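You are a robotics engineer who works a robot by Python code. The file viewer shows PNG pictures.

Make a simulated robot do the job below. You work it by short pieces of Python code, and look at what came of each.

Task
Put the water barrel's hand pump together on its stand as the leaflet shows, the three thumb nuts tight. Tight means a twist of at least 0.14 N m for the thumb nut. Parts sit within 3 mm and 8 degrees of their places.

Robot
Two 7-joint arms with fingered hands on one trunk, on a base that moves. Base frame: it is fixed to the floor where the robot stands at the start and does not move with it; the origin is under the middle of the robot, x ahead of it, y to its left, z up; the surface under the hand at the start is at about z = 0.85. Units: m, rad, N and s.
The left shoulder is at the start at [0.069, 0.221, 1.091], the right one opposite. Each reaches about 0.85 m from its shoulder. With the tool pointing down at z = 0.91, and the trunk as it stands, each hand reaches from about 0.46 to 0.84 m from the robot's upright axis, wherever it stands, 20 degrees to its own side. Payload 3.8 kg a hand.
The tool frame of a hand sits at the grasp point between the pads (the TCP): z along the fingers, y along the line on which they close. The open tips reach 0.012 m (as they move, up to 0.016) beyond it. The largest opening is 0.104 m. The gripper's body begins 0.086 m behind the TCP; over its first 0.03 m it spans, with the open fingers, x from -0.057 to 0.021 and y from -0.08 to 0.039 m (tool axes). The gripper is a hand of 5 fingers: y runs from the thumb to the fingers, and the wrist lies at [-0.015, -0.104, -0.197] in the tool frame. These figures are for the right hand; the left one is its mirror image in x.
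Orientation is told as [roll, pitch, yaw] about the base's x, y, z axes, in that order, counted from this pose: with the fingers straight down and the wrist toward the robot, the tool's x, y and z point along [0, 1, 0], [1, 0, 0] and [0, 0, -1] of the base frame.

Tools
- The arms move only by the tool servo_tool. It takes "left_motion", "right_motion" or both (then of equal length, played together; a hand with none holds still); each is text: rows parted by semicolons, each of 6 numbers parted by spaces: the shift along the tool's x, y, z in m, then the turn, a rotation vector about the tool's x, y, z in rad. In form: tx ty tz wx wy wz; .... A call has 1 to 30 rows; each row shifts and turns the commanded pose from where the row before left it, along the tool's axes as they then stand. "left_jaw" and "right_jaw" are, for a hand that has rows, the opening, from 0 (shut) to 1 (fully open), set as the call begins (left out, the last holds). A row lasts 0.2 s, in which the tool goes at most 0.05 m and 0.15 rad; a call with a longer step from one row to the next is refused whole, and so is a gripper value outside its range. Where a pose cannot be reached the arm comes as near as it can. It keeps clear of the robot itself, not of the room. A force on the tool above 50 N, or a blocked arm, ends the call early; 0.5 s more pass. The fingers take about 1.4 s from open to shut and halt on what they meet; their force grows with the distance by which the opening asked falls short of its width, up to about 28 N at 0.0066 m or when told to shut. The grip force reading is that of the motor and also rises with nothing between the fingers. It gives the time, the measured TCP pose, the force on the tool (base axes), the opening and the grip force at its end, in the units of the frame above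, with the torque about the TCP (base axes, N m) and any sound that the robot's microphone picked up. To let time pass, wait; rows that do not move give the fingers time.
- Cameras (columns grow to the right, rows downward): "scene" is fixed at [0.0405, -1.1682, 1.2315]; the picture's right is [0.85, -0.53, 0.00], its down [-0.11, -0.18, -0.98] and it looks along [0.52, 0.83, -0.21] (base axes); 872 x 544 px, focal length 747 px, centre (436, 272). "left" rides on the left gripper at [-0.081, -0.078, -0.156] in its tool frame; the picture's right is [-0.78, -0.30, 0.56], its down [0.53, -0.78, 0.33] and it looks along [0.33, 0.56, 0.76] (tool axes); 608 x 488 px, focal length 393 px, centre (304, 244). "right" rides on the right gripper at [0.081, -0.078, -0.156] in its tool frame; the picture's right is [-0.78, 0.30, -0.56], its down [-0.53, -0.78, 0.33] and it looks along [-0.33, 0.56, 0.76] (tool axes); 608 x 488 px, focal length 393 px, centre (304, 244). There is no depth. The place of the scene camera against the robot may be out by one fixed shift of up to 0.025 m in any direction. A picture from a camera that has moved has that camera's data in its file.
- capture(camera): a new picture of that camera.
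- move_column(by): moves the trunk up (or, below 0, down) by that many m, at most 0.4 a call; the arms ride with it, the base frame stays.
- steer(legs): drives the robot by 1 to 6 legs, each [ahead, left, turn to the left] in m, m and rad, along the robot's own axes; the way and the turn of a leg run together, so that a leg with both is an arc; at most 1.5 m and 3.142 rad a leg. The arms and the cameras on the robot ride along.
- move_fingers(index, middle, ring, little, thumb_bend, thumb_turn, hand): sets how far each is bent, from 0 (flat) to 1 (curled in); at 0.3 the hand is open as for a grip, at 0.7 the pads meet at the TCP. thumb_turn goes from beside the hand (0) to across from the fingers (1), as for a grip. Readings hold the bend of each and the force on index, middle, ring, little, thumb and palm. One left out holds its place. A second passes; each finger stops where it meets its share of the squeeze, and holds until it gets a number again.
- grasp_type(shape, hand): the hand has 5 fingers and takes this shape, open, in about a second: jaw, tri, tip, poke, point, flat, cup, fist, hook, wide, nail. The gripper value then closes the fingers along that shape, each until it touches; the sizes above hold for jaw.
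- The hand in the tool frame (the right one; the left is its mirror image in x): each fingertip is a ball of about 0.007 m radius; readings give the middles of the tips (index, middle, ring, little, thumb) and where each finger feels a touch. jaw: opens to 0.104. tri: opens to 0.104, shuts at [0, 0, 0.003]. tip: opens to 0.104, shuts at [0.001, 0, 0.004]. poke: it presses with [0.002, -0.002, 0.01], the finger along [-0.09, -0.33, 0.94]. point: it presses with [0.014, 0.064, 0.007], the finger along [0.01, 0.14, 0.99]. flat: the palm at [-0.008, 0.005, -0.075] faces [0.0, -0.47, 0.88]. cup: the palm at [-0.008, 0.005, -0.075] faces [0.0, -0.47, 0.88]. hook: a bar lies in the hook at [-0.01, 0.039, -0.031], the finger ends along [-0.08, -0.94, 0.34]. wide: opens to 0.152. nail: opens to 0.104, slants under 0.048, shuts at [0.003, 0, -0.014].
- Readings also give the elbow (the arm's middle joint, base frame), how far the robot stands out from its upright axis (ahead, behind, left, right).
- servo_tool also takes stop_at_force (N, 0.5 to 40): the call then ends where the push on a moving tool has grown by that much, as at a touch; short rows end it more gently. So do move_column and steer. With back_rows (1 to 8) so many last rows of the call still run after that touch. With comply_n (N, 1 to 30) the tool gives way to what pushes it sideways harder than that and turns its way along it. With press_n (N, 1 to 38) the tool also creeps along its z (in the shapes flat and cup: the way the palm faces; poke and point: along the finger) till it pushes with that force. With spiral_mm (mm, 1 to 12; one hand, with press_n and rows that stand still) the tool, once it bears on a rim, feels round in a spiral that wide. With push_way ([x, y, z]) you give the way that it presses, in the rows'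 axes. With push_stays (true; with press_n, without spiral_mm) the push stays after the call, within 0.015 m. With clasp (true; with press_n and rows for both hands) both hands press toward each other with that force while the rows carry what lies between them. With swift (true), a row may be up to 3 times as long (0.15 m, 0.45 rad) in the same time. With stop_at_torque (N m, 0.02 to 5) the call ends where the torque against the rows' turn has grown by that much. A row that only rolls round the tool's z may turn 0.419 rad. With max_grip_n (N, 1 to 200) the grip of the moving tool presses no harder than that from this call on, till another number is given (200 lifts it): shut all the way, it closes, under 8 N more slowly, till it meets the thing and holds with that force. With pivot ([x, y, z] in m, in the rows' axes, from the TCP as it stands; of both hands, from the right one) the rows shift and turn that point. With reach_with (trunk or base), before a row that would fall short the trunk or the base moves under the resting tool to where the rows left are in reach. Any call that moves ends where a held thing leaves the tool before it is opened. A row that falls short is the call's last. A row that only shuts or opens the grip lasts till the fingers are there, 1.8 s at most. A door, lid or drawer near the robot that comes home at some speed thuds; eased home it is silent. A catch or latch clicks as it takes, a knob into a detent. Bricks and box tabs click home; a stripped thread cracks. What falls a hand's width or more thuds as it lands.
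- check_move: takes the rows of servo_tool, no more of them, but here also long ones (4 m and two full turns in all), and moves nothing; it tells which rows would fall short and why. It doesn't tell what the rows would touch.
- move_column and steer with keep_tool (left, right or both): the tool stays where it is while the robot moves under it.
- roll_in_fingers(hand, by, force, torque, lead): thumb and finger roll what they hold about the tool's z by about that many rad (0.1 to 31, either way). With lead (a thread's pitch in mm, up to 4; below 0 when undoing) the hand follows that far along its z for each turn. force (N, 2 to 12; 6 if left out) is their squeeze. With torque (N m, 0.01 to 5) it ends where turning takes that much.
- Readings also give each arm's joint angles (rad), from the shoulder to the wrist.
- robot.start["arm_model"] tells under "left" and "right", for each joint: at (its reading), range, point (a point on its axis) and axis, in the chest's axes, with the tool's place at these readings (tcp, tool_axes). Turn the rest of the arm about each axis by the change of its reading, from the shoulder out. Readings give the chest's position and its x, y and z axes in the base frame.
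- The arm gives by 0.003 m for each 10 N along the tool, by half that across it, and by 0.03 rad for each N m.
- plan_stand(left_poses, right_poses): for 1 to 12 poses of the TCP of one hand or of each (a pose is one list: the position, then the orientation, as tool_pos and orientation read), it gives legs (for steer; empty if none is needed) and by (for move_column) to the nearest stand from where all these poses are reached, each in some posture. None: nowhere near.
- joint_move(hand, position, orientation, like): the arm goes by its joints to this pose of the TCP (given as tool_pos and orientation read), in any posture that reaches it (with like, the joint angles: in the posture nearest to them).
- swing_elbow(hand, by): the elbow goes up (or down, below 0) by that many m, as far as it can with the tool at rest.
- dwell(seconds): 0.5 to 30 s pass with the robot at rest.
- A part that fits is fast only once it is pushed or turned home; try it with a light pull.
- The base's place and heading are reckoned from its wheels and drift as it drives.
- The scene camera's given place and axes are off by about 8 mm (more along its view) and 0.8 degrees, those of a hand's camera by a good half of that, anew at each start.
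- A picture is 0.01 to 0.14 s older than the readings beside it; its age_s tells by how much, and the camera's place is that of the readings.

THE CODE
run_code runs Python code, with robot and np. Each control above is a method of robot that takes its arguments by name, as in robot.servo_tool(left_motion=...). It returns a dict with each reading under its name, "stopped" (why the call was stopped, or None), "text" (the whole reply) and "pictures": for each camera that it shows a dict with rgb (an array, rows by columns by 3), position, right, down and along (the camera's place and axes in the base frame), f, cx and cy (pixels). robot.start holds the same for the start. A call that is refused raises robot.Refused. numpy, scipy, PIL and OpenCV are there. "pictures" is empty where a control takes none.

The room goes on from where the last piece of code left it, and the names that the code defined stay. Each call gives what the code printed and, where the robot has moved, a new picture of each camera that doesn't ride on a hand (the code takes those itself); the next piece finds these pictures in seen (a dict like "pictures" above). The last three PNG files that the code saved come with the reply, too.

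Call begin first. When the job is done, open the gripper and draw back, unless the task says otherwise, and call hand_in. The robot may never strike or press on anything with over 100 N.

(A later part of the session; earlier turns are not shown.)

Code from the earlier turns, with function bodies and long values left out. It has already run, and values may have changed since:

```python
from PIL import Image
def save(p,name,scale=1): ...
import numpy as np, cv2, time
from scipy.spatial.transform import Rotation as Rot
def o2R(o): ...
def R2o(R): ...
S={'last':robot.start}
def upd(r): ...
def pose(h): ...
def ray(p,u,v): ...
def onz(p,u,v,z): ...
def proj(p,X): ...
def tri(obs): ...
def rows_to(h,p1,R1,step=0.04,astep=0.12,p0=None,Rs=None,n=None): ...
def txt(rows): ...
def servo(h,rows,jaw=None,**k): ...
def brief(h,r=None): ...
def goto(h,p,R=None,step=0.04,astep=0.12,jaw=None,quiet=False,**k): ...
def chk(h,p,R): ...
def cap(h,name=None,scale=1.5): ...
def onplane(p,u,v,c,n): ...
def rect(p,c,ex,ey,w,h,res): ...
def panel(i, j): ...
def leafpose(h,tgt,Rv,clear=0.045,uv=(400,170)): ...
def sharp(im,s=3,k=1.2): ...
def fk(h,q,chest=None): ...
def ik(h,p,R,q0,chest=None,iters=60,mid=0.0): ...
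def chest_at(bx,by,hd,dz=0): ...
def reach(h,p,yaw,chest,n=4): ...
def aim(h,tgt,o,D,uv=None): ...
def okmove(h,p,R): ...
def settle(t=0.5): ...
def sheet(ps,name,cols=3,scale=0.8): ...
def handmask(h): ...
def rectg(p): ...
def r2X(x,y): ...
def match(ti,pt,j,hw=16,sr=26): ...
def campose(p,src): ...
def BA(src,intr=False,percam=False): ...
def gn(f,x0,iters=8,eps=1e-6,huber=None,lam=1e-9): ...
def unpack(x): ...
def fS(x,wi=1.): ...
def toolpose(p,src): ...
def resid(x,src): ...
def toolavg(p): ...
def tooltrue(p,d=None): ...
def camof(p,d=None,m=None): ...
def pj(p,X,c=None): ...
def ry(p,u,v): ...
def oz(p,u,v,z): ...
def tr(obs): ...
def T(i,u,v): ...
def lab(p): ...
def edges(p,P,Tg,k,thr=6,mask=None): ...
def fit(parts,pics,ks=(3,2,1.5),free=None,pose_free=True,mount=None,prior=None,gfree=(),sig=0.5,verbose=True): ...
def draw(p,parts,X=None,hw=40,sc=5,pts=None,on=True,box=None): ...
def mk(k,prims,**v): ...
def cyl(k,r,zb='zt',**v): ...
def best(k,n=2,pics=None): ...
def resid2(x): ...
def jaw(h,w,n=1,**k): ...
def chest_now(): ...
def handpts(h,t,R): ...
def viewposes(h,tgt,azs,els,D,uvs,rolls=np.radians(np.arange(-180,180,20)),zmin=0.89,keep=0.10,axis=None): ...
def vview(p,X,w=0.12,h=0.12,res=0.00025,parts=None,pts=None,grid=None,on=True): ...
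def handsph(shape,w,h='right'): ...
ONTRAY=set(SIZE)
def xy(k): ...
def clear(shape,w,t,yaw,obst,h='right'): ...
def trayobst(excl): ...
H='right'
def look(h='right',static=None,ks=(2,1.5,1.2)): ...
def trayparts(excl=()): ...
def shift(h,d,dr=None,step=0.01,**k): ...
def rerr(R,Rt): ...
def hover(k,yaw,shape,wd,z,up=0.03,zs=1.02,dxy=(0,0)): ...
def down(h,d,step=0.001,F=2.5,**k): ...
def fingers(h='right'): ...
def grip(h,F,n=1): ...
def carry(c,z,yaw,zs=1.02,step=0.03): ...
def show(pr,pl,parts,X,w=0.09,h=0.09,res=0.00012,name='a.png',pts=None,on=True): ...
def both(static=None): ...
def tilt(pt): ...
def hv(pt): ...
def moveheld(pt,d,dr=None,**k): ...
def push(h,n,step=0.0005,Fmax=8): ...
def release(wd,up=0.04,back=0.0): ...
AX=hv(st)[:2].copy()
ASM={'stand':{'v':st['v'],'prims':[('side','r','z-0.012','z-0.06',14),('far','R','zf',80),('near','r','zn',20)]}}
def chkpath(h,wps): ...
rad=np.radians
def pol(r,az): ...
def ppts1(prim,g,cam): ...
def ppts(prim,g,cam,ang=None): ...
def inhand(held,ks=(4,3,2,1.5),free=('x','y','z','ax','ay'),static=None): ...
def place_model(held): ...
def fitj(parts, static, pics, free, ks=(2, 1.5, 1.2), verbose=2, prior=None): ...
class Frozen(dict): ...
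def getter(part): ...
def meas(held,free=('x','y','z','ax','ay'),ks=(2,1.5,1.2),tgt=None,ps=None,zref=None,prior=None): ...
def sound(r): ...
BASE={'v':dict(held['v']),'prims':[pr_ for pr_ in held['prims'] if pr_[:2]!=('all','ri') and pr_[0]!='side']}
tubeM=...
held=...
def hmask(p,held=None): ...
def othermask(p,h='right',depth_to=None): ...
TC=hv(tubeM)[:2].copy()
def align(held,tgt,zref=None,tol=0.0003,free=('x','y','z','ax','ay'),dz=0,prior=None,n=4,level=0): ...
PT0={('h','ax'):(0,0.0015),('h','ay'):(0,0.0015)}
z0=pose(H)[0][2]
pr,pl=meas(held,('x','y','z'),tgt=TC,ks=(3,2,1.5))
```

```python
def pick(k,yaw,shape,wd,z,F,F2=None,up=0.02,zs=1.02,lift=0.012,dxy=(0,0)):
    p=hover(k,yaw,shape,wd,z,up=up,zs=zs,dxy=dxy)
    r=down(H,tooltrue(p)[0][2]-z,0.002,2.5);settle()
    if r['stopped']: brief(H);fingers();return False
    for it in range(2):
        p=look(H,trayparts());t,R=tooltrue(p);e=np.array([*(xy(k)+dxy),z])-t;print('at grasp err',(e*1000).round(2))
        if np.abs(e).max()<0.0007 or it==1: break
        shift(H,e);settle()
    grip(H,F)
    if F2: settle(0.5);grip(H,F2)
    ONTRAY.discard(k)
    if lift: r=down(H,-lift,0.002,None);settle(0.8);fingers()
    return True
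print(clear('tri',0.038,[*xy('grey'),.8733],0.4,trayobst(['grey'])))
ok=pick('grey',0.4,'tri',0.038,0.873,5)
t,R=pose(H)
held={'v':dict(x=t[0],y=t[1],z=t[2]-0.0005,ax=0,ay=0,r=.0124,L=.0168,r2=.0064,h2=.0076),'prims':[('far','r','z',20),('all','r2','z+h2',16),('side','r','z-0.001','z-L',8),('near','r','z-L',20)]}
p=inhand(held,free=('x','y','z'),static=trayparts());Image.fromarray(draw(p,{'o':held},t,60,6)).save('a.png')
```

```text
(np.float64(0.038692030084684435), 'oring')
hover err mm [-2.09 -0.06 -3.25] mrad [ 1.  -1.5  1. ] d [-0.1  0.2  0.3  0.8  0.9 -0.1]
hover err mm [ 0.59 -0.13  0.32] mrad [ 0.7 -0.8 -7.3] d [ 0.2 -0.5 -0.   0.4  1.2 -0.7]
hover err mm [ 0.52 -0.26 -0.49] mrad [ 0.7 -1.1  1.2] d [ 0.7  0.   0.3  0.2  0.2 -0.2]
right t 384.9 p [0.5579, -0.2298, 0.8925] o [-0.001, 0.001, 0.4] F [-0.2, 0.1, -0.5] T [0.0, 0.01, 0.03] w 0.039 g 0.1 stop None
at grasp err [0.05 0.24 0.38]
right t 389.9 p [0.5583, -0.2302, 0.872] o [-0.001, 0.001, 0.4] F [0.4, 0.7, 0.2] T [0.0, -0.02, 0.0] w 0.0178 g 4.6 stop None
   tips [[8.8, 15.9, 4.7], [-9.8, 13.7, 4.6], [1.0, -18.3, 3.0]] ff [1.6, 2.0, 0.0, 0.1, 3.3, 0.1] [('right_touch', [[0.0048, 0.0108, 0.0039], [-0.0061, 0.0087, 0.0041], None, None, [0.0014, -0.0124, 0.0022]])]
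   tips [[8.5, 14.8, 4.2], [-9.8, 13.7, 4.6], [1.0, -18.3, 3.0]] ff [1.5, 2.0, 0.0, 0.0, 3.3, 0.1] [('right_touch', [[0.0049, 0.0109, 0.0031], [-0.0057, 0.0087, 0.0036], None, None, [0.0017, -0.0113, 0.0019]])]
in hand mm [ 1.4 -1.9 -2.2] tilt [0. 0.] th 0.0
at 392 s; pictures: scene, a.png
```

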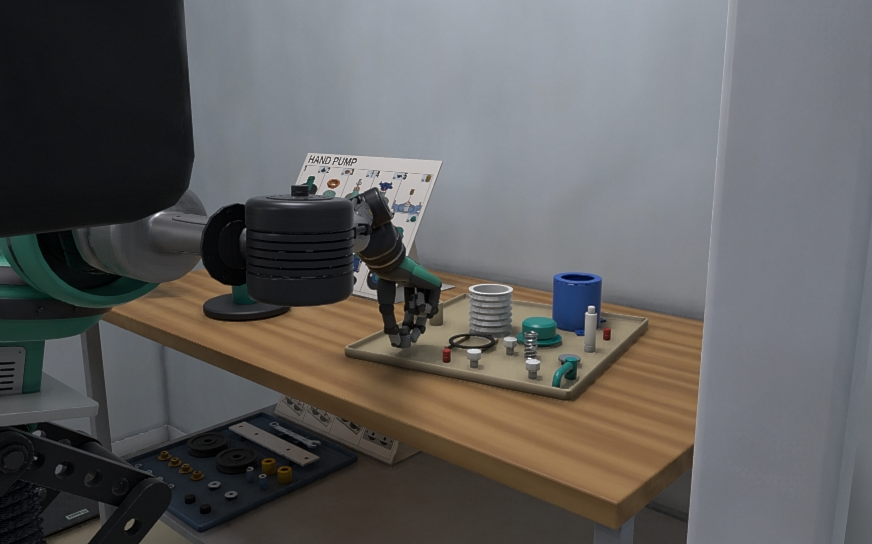

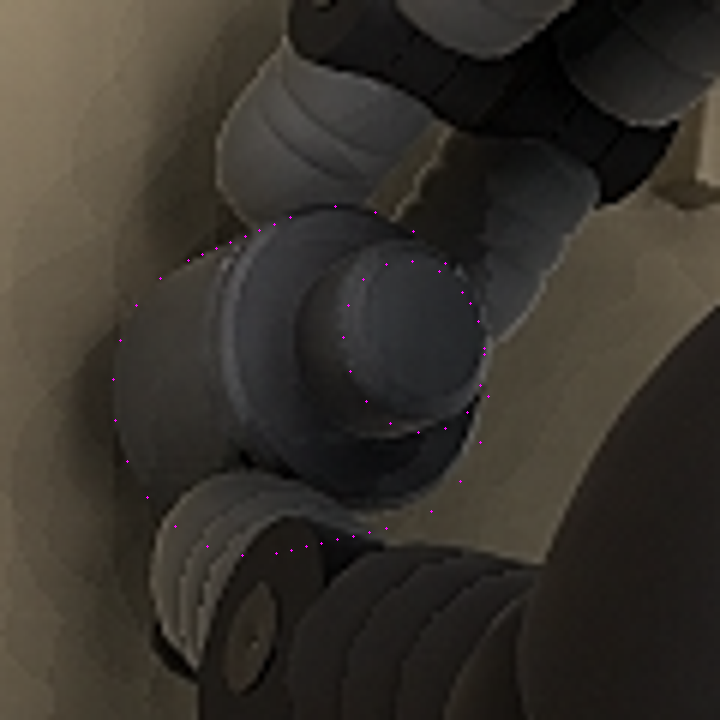

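```python
held['loc']=np.array([0.0003,-0.0005,0.0])
carry(TC,1.0,0.35,zs=1.03);fingers();place_model(held)
pr,pl=meas(held,tgt=TC,ks=(4,3,2,1.5),zref=-0.0168,prior=PT0)
tubeS={'v':tubeM['v'],'prims':[('side','r','z-0.002','z-0.016',8)]}
show(pr,pl,{'h':held,'t':tubeS},[*AX,0.985],.06,.06,.00008)
```

```text
right t 400.6 p [0.4445, 0.1584, 1.0003] o [-0.002, 0.002, 0.352] F [1.4, 0.8, -0.1] T [0.01, 0.0, 0.02] w 0.0171 g 4.9 stop None
   tips [[9.2, 15.4, 3.6], [-9.8, 13.7, 4.6], [-0.4, -16.0, 2.6]] ff [1.8, 2.5, 0.1, 0.0, 4.6, 0.1] [('right_touch', [[0.0061, 0.0108, 0.0038], [-0.0066, 0.0086, 0.0043], None, None, [0.001, -0.0125, 0.0024]])]
h x=443.1(0.2) y=158.4(0.2) z=999.9(0.2) ax=-1.2(0.7) ay=1.8(0.5) | n 58 med 0.38
   tilt deg [-1.39  2.02] off mm [-0.59  0.11] in hand [0.4 0.3 0.5] d [-0.5 -0.2  0.4] [-0.5  0.3 -0.1]
at 401 s; pictures: scene, a.png
```

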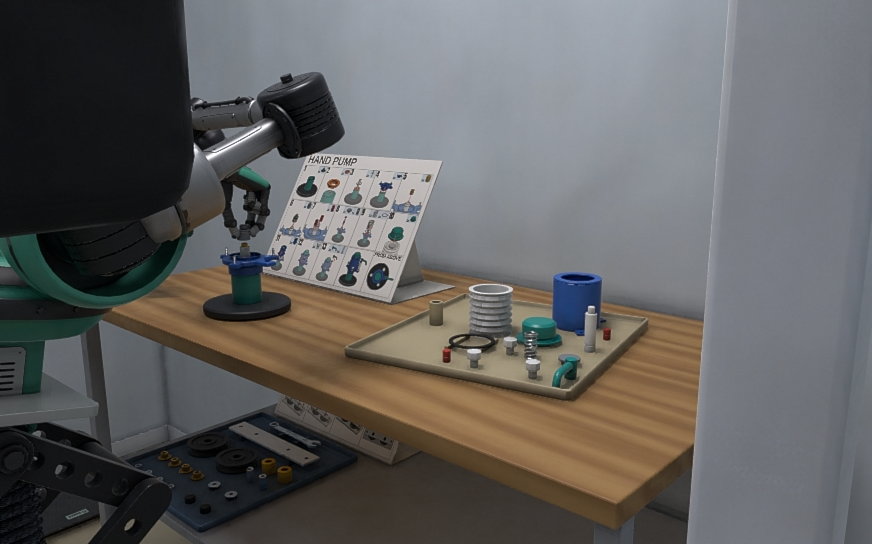

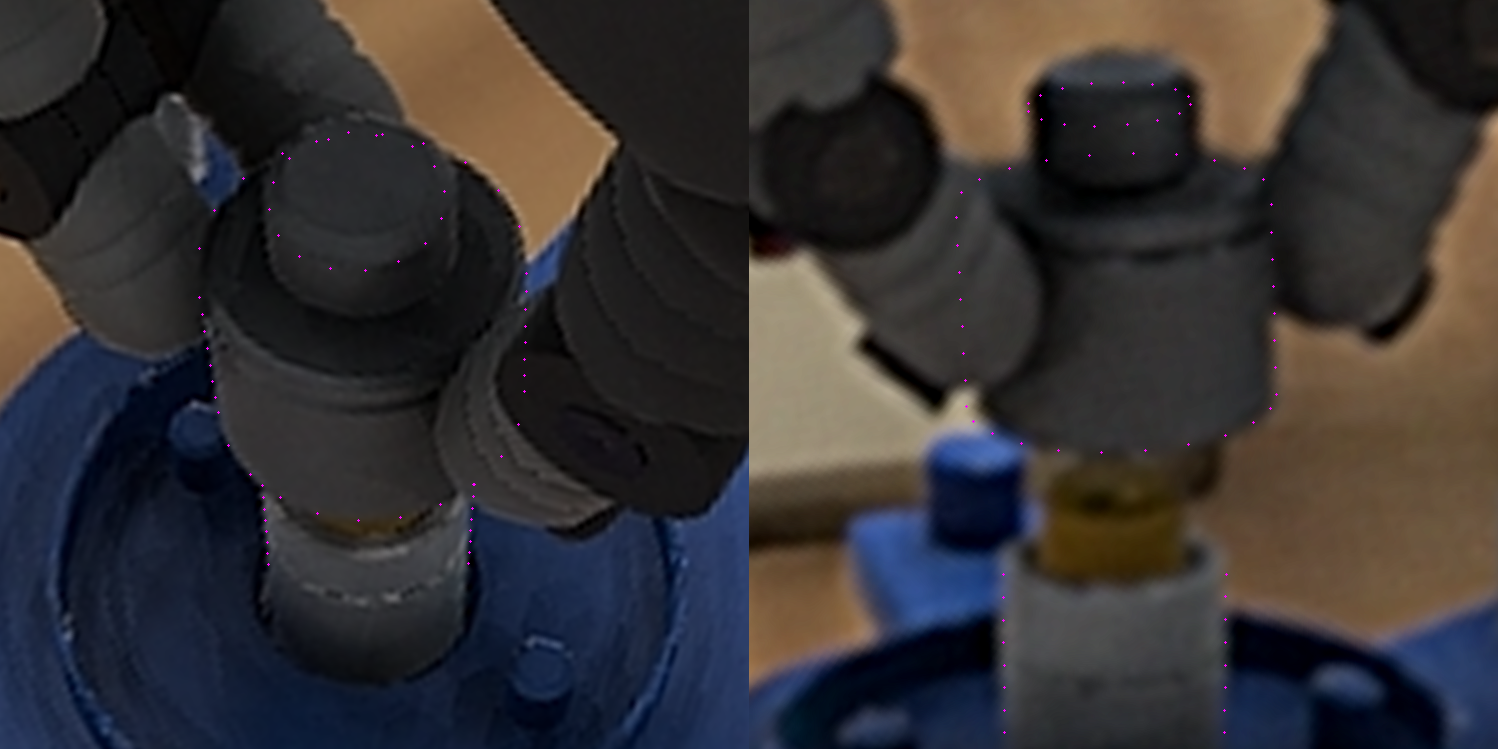

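```python
held['v'].update(h2=.0095,r2=.0065,ax=0,ay=0)
held['prims']=[('far','r','z',20),('far','r2','z+h2',16),('side','r2','z+0.004','z+h2-0.001',4),('side','r','z-0.001','z-L',8),('near','r','z-L',20)]
meas(held,('x','y','z','ax','ay','h2'),tgt=TC,zref=-0.0168,prior=PT0,ps=(pr,pl))
pr,pl=align(held,TC,-0.0168,dz=-0.0105,prior=PT0,tol=0.0005,n=3);fingers()
show(pr,pl,{'h':held,'t':tubeS},[*AX,0.978],.06,.06,.00008)
```

```text
h x=443.0(0.1) y=158.0(0.1) z=999.7(0.2) ax=-0.1(0.5) ay=0.4(0.5) h2=9.3(0.2) | n 62 med 0.28
   tilt deg [-0.07  0.47] off mm [-0.27  0.1 ] in hand [0.1 0.1 0.7] d [-0.5 -0.2  0.4] [-0.5  0.3 -0. ]
h x=444.0(0.1) y=157.8(0.1) z=989.0(0.2) ax=0.1(0.4) ay=0.1(0.4) | n 62 med 0.22
   tilt deg [0.07 0.08] off mm [ 0.84 -0.09] in hand [ 0.2 -0.1  0.5] d [0.4 0.9 0.9] [-0.4  0.3 -0.1]
h x=442.8(0.1) y=157.7(0.1) z=988.7(0.2) ax=-0.0(0.4) ay=0.1(0.4) | n 65 med 0.28
   tilt deg [-0.04  0.15] off mm [-0.36 -0.18] in hand [ 0.2 -0.1  0.5] d [ 0.2 -0.4  0.7] [-0.4  0.3 -0.1]
   tips [[9.2, 15.4, 3.6], [-9.8, 13.7, 4.6], [-0.4, -16.0, 2.6]] ff [1.7, 2.4, 0.0, 0.1, 4.6, 0.0] [('right_touch', [[0.0061, 0.0108, 0.0044], [-0.0073, 0.0095, 0.0045], None, None, [0.0008, -0.0117, 0.0026]])]
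at 403 s; pictures: scene, a.png
```

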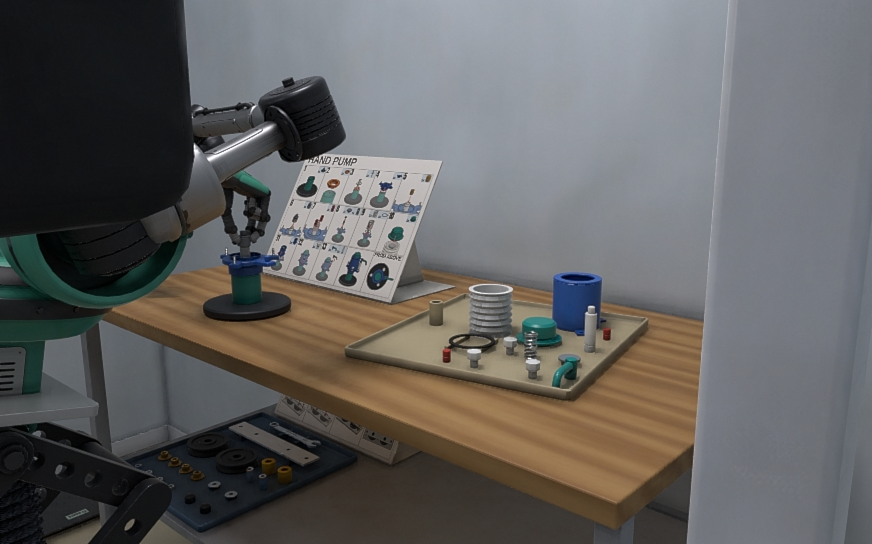

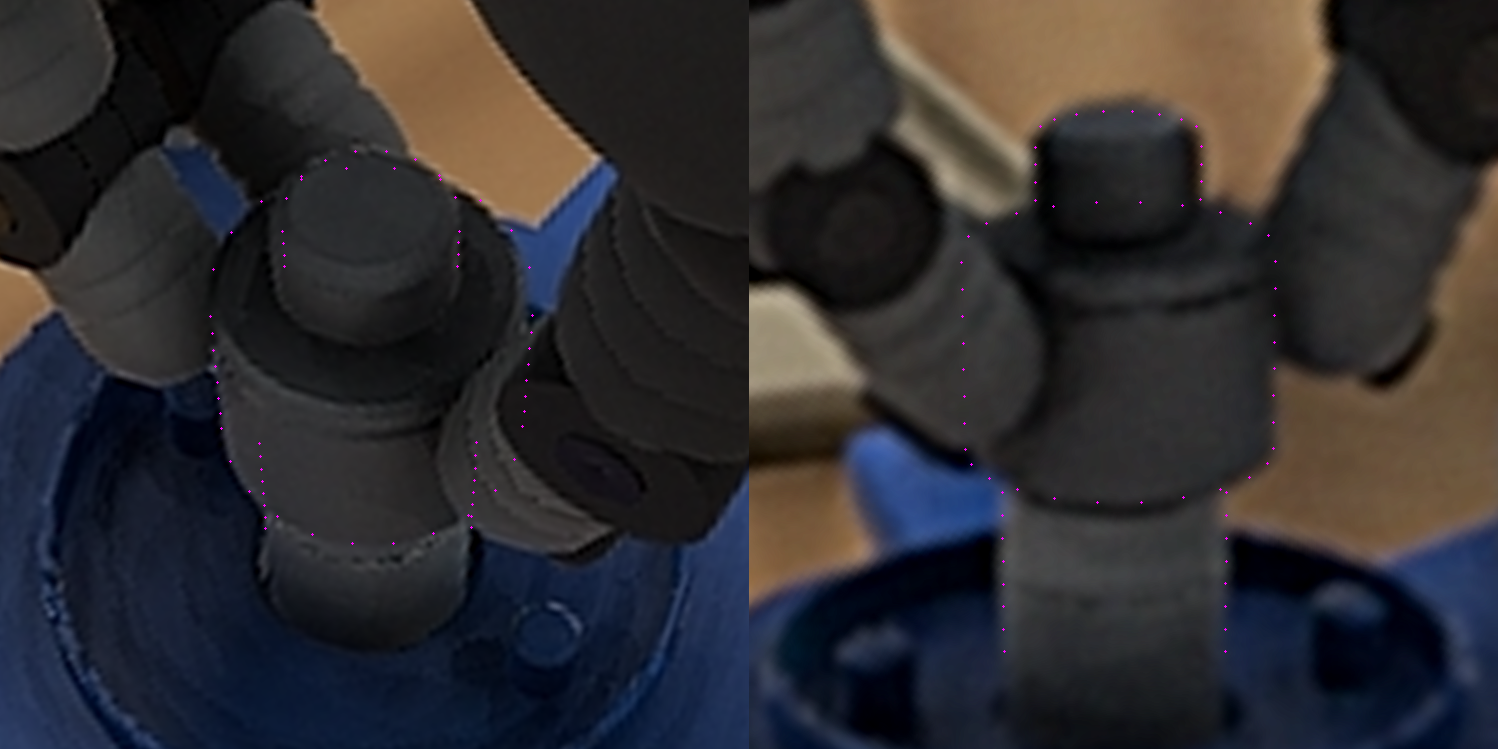

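```python
def insert(held,d,step=0.0006,F=2.5,**k):
    z0=pose(H)[0][2];r=down(H,d,step,F,**k);s_=sound(r);st_=r['stopped'];settle();brief(H);fingers()
    w=z0-pose(H)[0][2];held['v']['z']-=w;print('went %.1f mm'%(w*1000),s_,'stopped' if st_ else 'no touch');return w
insert(held,0.014)
pr,pl=meas(held,tgt=TC,zref=-0.0168,prior=PT0,ks=(3,2,1.5))
show(pr,pl,{'h':held},[*AX,0.972],.06,.06,.00008)
```

```text
right t 408.6 p [0.4428, 0.1575, 0.9773] o [-0.002, 0.0, 0.352] F [0.0, 1.1, 3.6] T [0.01, 0.0, -0.03] w 0.0167 g 5.5 stop None
   tips [[8.7, 13.4, 4.1], [-9.8, 13.7, 4.6], [-0.4, -16.0, 2.6]] ff [2.5, 3.2, 0.1, 0.1, 4.5, 0.0] [('right_touch', [[0.0063, 0.0098, 0.0037], [-0.0068, 0.0091, 0.0045], None, None, [-0.0001, -0.0106, 0.0018]])]
went 11.0 mm ['heard: snap'] stopped
h x=443.2(0.1) y=157.5(0.1) z=978.9(0.2) ax=0.5(0.4) ay=-1.2(0.5) | n 59 med 0.34
   tilt deg [ 0.59 -1.36] off mm [ 0.46 -0.24] in hand [ 0.  -0.5 -0. ] d [ 0.2 -0.2  1.2] [0.4 0.3 0.1]
at 409 s; pictures: scene, a.png
```

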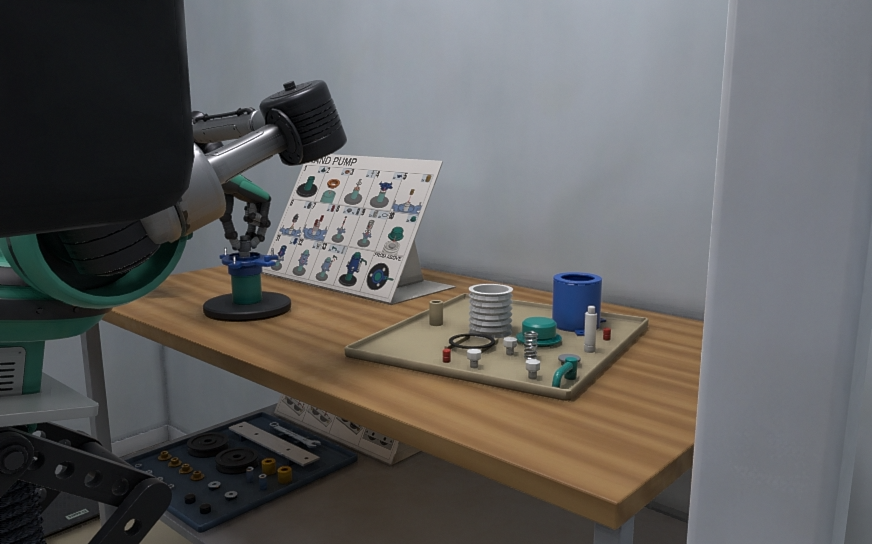

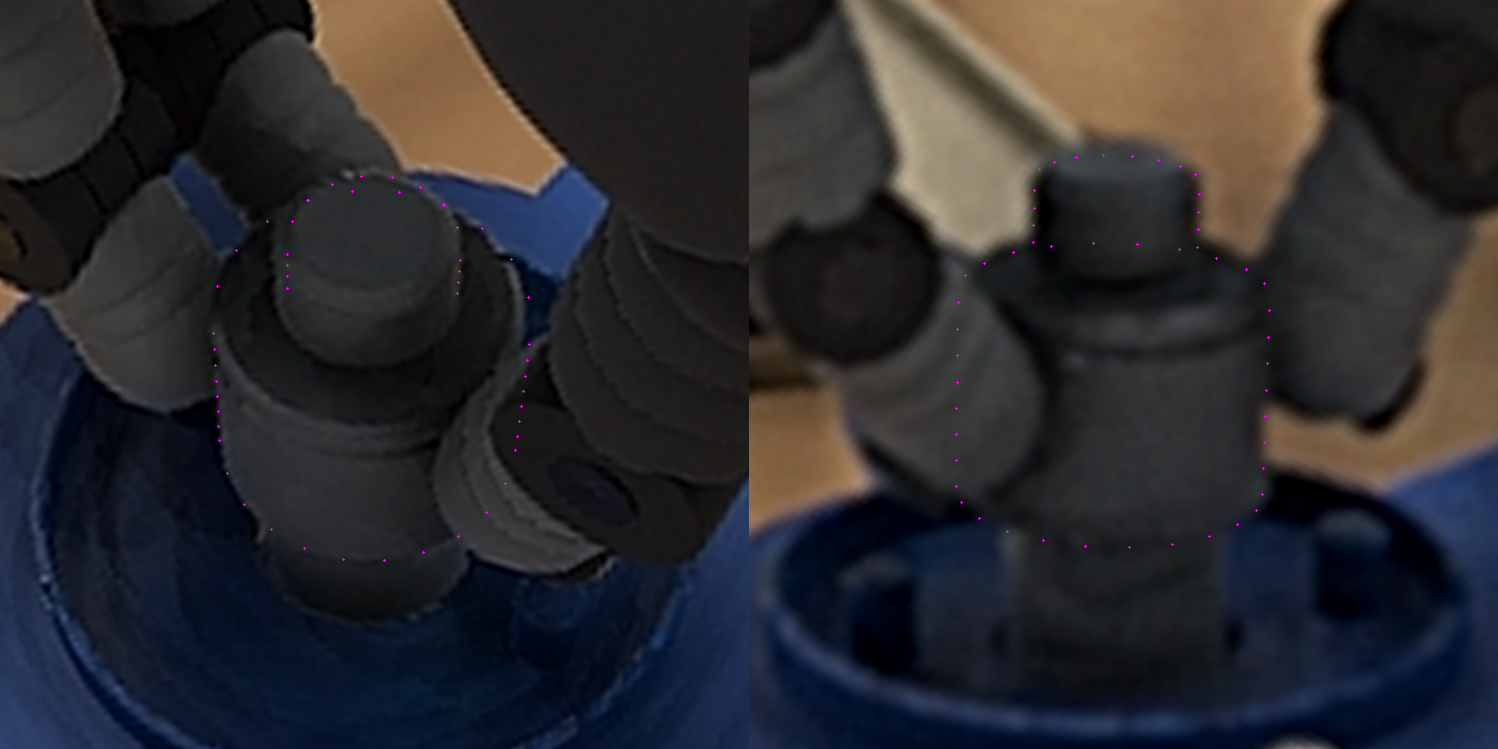

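```python
HEARD=[]
def upd(r):
    if 'left_tool_pos' in r or 'right_tool_pos' in r:
        d={k:v for k,v in S['last'].items() if not k.endswith('_touch')}; d.update(r); S['last']=d
        for l in r['text'].split('\n'):
            if l.startswith('heard'): HEARD.append((r['time_s'],l));print('   ***',r['time_s'],l)
    return r
release(0.038,0.035,0.0012)
pr,pl=meas(held,tgt=TC,zref=-0.0168,prior=PT0)
GREY={'v':dict(held['v']),'prims':held['prims']}
def refbase(ps,free=('x','y','z','th','ax','ay')):
    fitj({'b':BASE},{'stand':ASM['stand']},list(ps),free);print('   base off',((hv(BASE)[:2]-AX)*1000).round(2),'z %.4f th %.2f'%(BASE['v']['z'],np.degrees(BASE['v']['th']/.05)),'tilt',np.degrees(tilt(BASE)[:2]).round(2))
def onbase(rho,ang,dz=0):
    a=BASE['v']['th']/.05+rad(ang);return hv(BASE)+np.array([rho*np.cos(a),rho*np.sin(a),dz])
refbase((pr,pl))
def peg(ang,rho=.0195,r=.003,h=.0075):
    c=onbase(rho,ang,h);return {'v':dict(x=c[0],y=c[1],z=c[2],r=r),'prims':[('all','r','z',12),('side','r','z-0.001','z-0.005',4)]}
show(pr,pl,{'p1':peg(90),'p2':peg(-90)},[*AX,0.965],.07,.07,.00009)
print(onbase(.0195,90),onbase(.0195,-90))
```

```text
tips [[9.8, 25.6, 4.0], [-8.3, 25.5, 3.4], [0.8, -27.8, 3.6]] ff [0.1, 0.0, 0.0, 0.1, 0.1, 0.1] []
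right t 414.1 p [0.4423, 0.157, 1.0154] o [-0.002, 0.002, 0.352] F [-0.6, 0.0, 0.0] T [-0.04, 0.01, 0.0] w 0.0381 g 0.1 stop None
h x=443.2(0.1) y=157.6(0.1) z=979.0(0.2) ax=0.3(0.5) ay=-1.1(0.5) | n 87 med 0.39
   tilt deg [ 0.3  -1.29] off mm [ 0.49 -0.18] in hand [-0.5 -0.6 36.1] d [ 1.1  0.8 -0. ] [0.2 0.3 0.2]
b x=442.1(0.1) y=158.2(0.1) z=948.2(0.2) th=-58.0(0.1) ax=-0.1(0.1) ay=0.1(0.1) | n 296 med 0.31
   base off [-0.26  0.58] z 0.9482 th -66.50 tilt [-0.1   0.13]
[0.46   0.166  0.9482] [0.4242 0.1504 0.9482]
at 414 s; pictures: scene, a.png
```

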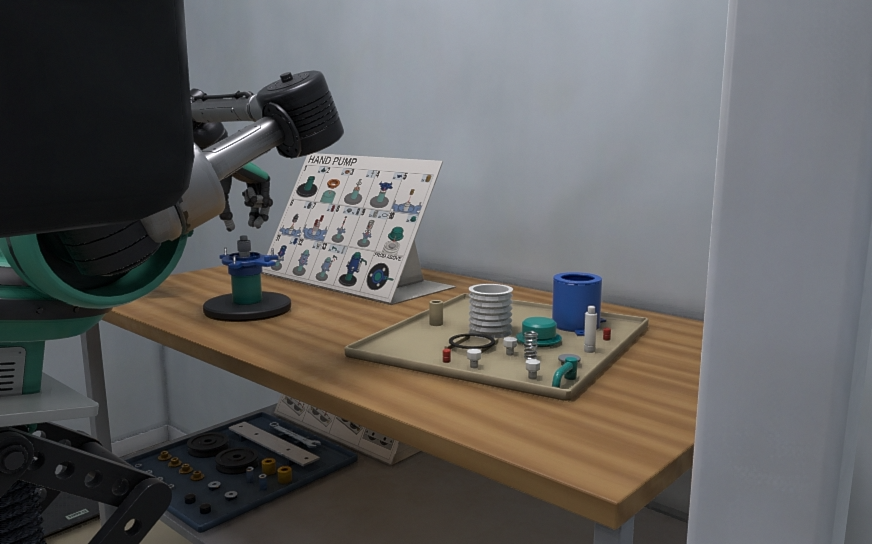

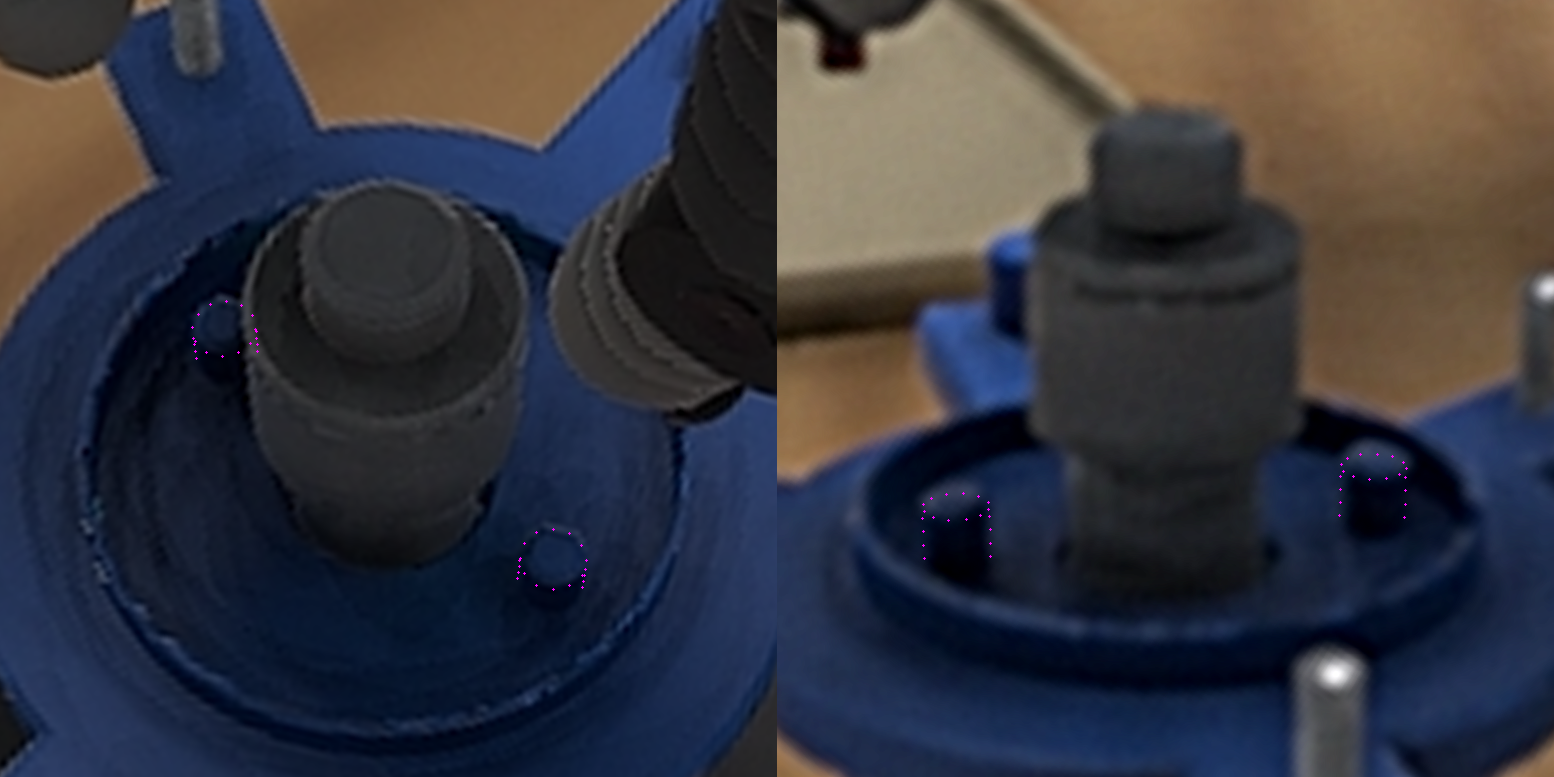

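```python
def clearR(shape,w,t,R,obst,h='right'):
    sp=handsph(shape,w,h);W=np.asarray(t)+sp[:,:3]@R.T;out={}
    for k,(c,r,zt) in obst.items():
        dr=np.linalg.norm(W[:,:2]-c,axis=1)-r;dz=W[:,2]-zt
        out[k]=round(1000*(np.where((dr>0)&(dz>0),np.hypot(dr,dz),np.maximum(dr,dz))-sp[:,3]).min(),1)
    return out
gc=hv(GREY)[:2]
OB={'grey':(gc,.0125,.980),'nip':(gc,.0066,.990),**{'s%d'%a_:(onbase(.052,a_)[:2],.0025,.962) for a_ in(60,180,-60)}}
def Rtilt(yaw,tl): return o2R([0,0,yaw])@Rot.from_rotvec([0,tl,0]).as_matrix()
yw=BASE['v']['th']/.05+np.pi
for ang,tls in((90,(0,)),(-90,(0,-10,-15,-20,-25))):
    for tl in tls:
        R=Rtilt(yw,rad(tl));ball=onbase(.0195,ang,.0143);t=ball-R@[0,0,.0035]
        print(ang,tl,clearR('tip',.009,t,R,OB),clearR('tip',.018,t,R,OB),chkpath(H,[([*AX,1.06],[0,0,1.0]),(t+[0,0,.08],R),(t,R)])[:60])
for y_ in(-0.3,0,0.3):
  for tl in(-15,-20):
    R=Rtilt(y_,rad(tl));t=np.array([*xy('red2'),.8695])-R@[0,0,.0035];c_=clearR('tip',.024,t,R,trayobst(['red2']))
    print(y_,tl,min(c_.items(),key=lambda a:a[1]),chkpath(H,[([.6,-.1,1.04],[0,0,.3]),(t+[0,0,.13],R),(t,R)])[:100])
```

```text
90 0 {'grey': np.float64(2.0), 'nip': np.float64(7.9), 's60': np.float64(18.7), 's180': np.float64(29.3), 's-60': np.float64(55.6)} {'grey': np.float64(4.5), 'nip': np.float64(10.4), 's60': np.float64(17.4), 's180': np.float64(26.1), 's-60': np.float64(55.0)} every row is in reach
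-90 0 {'grey': np.float64(3.3), 'nip': np.float64(-1.8), 's60': np.float64(48.1), 's180': np.float64(29.3), 's-60': np.float64(18.7)} {'grey': np.float64(5.5), 'nip': np.float64(-1.8), 's60': np.float64(48.1), 's180': np.float64(26.1), 's-60': np.float64(17.4)} every row is in reach
-90 -10 {'grey': np.float64(3.3), 'nip': np.float64(3.5), 's60': np.float64(56.6), 's180': np.float64(30.3), 's-60': np.float64(17.5)} {'grey': np.float64(5.7), 'nip': np.float64(3.5), 's60': np.float64(55.7), 's180': np.float64(27.2), 's-60': np.float64(16.1)} every row is in reach
-90 -15 {'grey': np.float64(3.2), 'nip': np.float64(6.2), 's60': np.float64(56.5), 's180': np.float64(30.8), 's-60': np.float64(16.9)} {'grey': np.float64(5.6), 'nip': np.float64(6.2), 's60': np.float64(55.7), 's180': np.float64(27.8), 's-60': np.float64(15.4)} every row is in reach
-90 -20 {'grey': np.float64(3.2), 'nip': np.float64(8.8), 's60': np.float64(56.5), 's180': np.float64(31.3), 's-60': np.float64(15.7)} {'grey': np.float64(5.6), 'nip': np.float64(8.8), 's60': np.float64(55.6), 's180': np.float64(28.3), 's-60': np.float64(14.7)} every row is in reach
-90 -25 {'grey': np.float64(3.1), 'nip': np.float64(9.0), 's60': np.float64(56.4), 's180': np.float64(31.7), 's-60': np.float64(14.4)} {'grey': np.float64(5.6), 'nip': np.float64(11.5), 's60': np.float64(55.6), 's180': np.float64(28.8), 's-60': np.float64(13.5)} every row is in reach
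-0.3 -15 ('housing', np.float64(12.8)) right hand would fall short: row 4, 5 (row 4: the arm is stretched; short by 0.011 m and 0.017 rad; 
-0.3 -20 ('housing', np.float64(6.2)) right hand would fall short: row 4, 5 (row 4: the arm is stretched; short by 0.017 m and 0.035 rad; 
0 -15 ('housing', np.float64(11.7)) every row is in reach
0 -20 ('housing', np.float64(4.7)) every row is in reach
0.3 -15 ('housing', np.float64(4.2)) every row is in reach
0.3 -20 ('housing', np.float64(-2.4)) every row is in reach
at 414 s; pictures: scene
```

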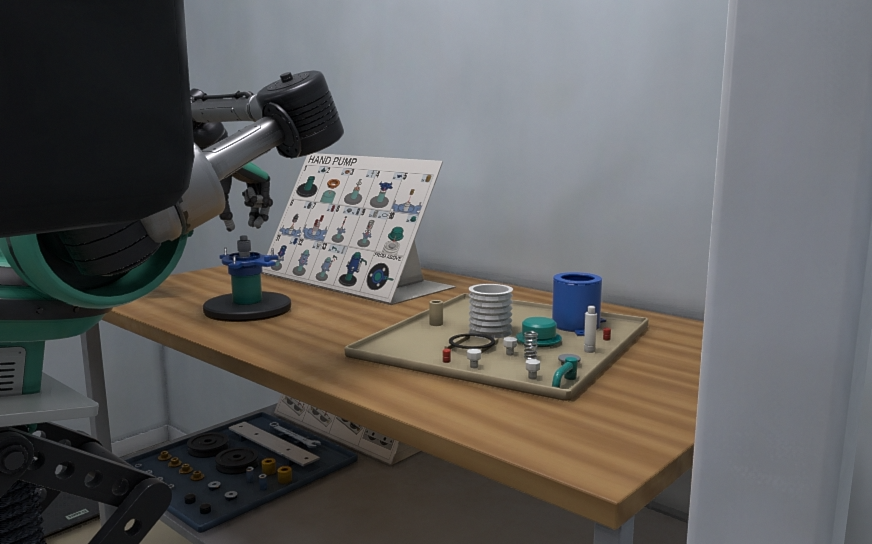

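```python
ok=pick('red1',0.2,'tip',0.024,0.8725,5,zs=1.03)
t,R=pose(H)
held={'v':dict(x=t[0],y=t[1],z=t[2]-0.0002,ax=0,ay=0,r=.006,L=.0165),'prims':[('all','r','z',16),('side','r','z-0.001','z-L',10),('near','r','z-L',16)]}
p=inhand(held,free=('x','y'),static=trayparts());Image.fromarray(draw(p,{'o':held},t,60,6)).save('a.png')
```

```text
hover err mm [ 0.94  0.01 -0.08] mrad [2.7 2.6 0.2] d [-0.2  0.2  0.2 -0.1  0.   0.6]
hover err mm [-0.02  0.52  0.07] mrad [-1.7 -4.1 -0.3] d [-0.6 -0.1 -0.  -0.1  0.8 -0.4]
hover err mm [-0.68 -0.49 -0.62] mrad [ 2.9  2.4 -0.2] d [ 0.2 -0.6 -0.4 -0.1  0.9 -0.4]
right t 423.7 p [0.5954, -0.2949, 0.8933] o [-0.003, -0.002, 0.201] F [0.1, 0.3, -0.4] T [0.01, -0.03, 0.0] w 0.0221 g 0.1 stop None
at grasp err [-0.44 -0.44  0.21]
right t 428.3 p [0.5946, -0.2953, 0.8724] o [-0.003, -0.004, 0.199] F [-1.4, 0.0, 0.9] T [0.01, 0.02, -0.01] w 0.0004 g 5.9 stop None
   tips [[0.9, 9.6, 4.9], [-9.3, -4.4, -52.9], [0.0, -12.1, 4.3]] ff [6.3, 0.1, 0.0, 0.0, 6.6, 0.1] [('right_touch', [[0.0014, 0.0055, 0.0052], None, None, None, [0.0001, -0.0072, 0.0045]])]
   tips [[0.9, 9.6, 4.9], [-8.0, -3.0, -57.2], [0.6, -12.0, 3.4]] ff [6.8, 0.0, 0.0, 0.0, 6.7, 0.1] [('right_touch', [[0.0006, 0.0046, 0.005], None, None, None, [0.0013, -0.006, 0.0038]])]
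in hand mm [ 0.8 -1.5 -0.1] tilt [0. 0.] th 0.0
at 431 s; pictures: scene, a.png
```

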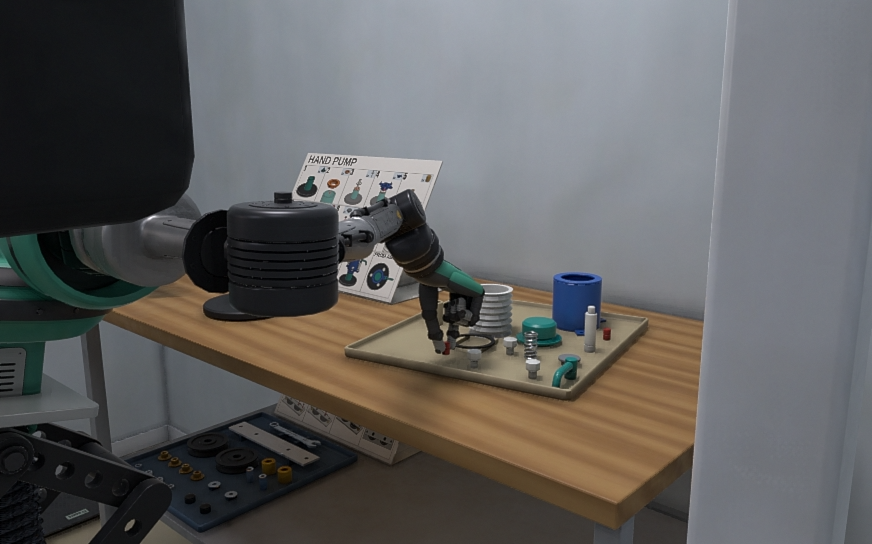

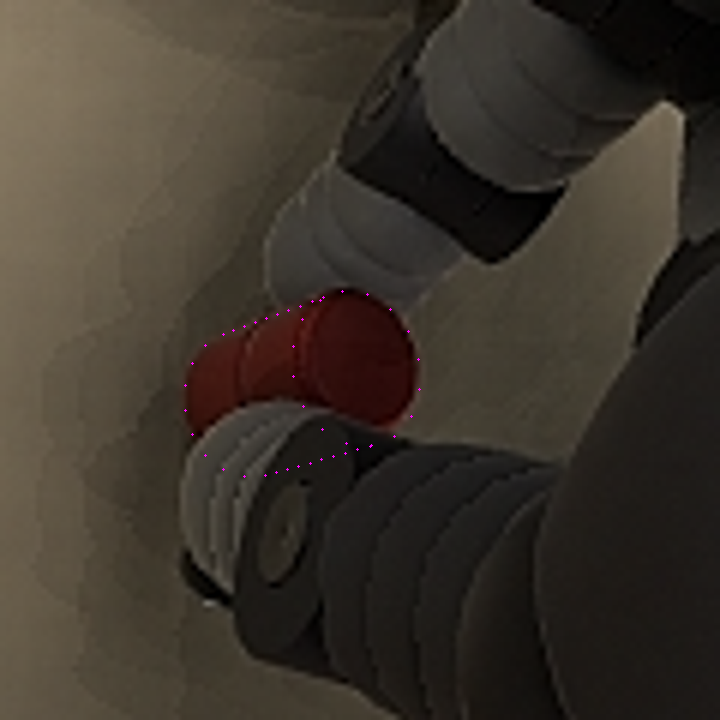

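```python
P1=onbase(.0195,90)
held['prims']=[('far','r','z',16),('side','r','z-0.001','z-L',10),('near','r','z-L',16)]
held['loc']=np.array([0.0008,-0.001,0.0])
carry(P1[:2],1.012,0.3,zs=1.03);place_model(held)
pr,pl=meas(held,('x','y','z','ax','ay','L'),tgt=P1[:2],ks=(3,2,1.5),zref=-0.0165);fingers()
show(pr,pl,{'h':held},hv(held)-[0,0,.008],.05,.05,.00007)
```

```text
right t 439.1 p [0.4597, 0.1661, 1.0135] o [-0.004, 0.008, 0.302] F [0.0, 0.3, 0.0] T [-0.03, -0.01, 0.02] w 0.0009 g 5.1 stop None
h x=458.4(0.3) y=166.8(0.2) z=1012.9(0.2) ax=-2.2(0.8) ay=0.0(1.0) L=17.0(0.2) | n 40 med 0.21
   tilt deg [-2.54  0.02] off mm [-1.65  0.12] in hand [ 0.8 -0.8  0.8] d [-0.8  0.1  0.3] [-0.5  0.3 -0.2]
   tips [[0.9, 9.6, 4.9], [-8.0, -3.0, -57.2], [0.6, -12.0, 3.4]] ff [6.5, 0.0, 0.1, 0.0, 6.5, 0.0] [('right_touch', [[0.0009, 0.0056, 0.0048], None, None, None, [0.0008, -0.0065, 0.0032]])]
at 439 s; pictures: scene, a.png
```

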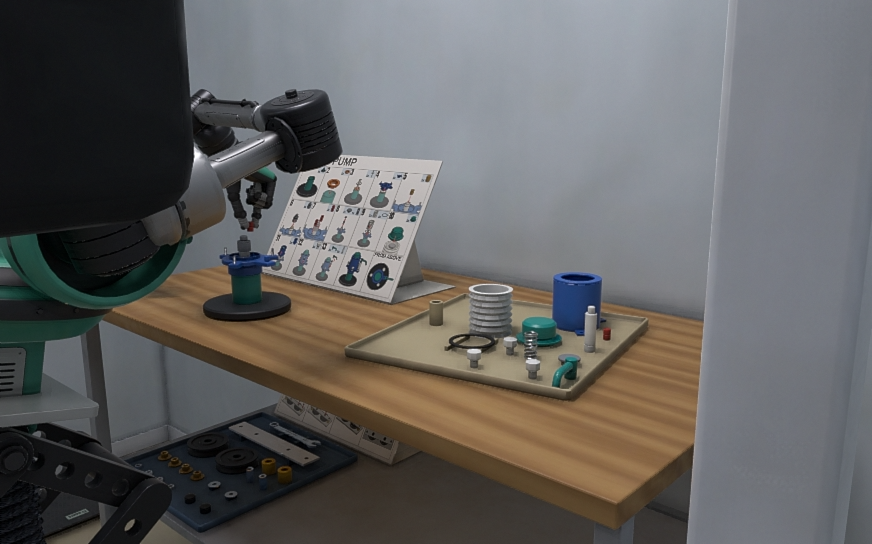

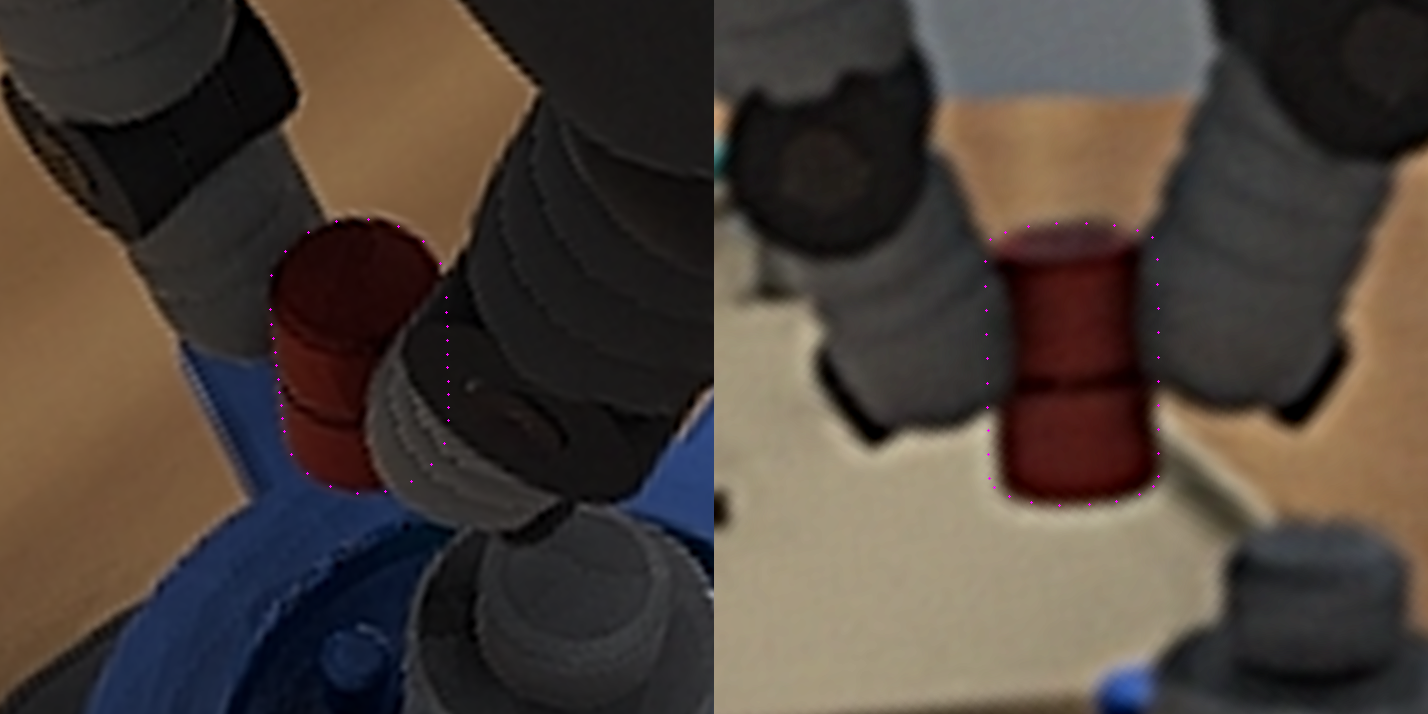

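```python
def store(held,p):
    t,R=tooltrue(p);held['loc']=(hv(held)-t)@R;held['axl']=R.T@Rot.from_rotvec(tilt(held)).apply([0,0,1])
def place_model(held):
    t,R=pose(H);c=t+R@held['loc']
    for n,v in zip('xyz',c): held['v'][n]=v
    if 'axl' in held:
        a_=R@held['axl'];held['v']['ax']=-a_[1]*.05;held['v']['ay']=a_[0]*.05
held['v']['x']-=0.0002;held['v']['ay']=0.0012
store(held,pr)
Rp=o2R([0,0,yw]);a_=Rp@held['axl'];Rp=Rot.from_rotvec(np.cross(a_,[0,0,1])).as_matrix()@Rp
out=np.array([np.cos(yw-np.pi/2),np.sin(yw-np.pi/2),0])
tg=np.array([*P1[:2],0.981])+0.002*out-Rp@held['loc']
goto(H,[*tg[:2],1.02],Rp,step=0.01,astep=0.08);settle()
r=goto(H,[*tg[:2],1.0],Rp,step=0.004,stop_at_force=2.5,quiet=True);settle();place_model(held)
def PRI(held,sz=0.0003,st=0.0006): return {('h','ax'):(held['v']['ax'],st),('h','ay'):(held['v']['ay'],st)}
pr,pl=meas(held,tgt=P1[:2],ks=(3,2,1.5),zref=-0.017,prior=PRI(held));fingers()
show(pr,pl,{'h':held,'p':peg(90,h=.008)},[*P1[:2],0.975],.06,.06,.00008)
```

```text
right t 443.7 p [0.461, 0.1676, 1.0196] o [0.029, -0.03, 1.983] F [0.0, 0.0, 0.0] T [-0.01, -0.03, 0.01] w 0.0009 g 5.2 stop None
   err [-0.0013 -0.0004 -0.0004] ang 0.004
h x=461.8(0.1) y=165.4(0.2) z=999.5(0.1) ax=0.1(0.5) ay=0.6(0.5) | n 36 med 0.20
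   tilt deg [0.13 0.67] off mm [ 1.56 -0.55] in hand [ 1.2 -2.2  0.8] d [-0.1  0.4 -0. ] [-0.4  0.4 -0.2]
   tips [[1.5, 8.9, 3.9], [-8.0, -3.0, -57.2], [1.5, -12.9, 3.7]] ff [6.2, 0.0, 0.0, 0.0, 6.2, 0.0] [('right_touch', [[0.0008, 0.0043, 0.0056], None, None, None, [0.0012, -0.0077, 0.0045]])]
at 446 s; pictures: scene, a.png
```

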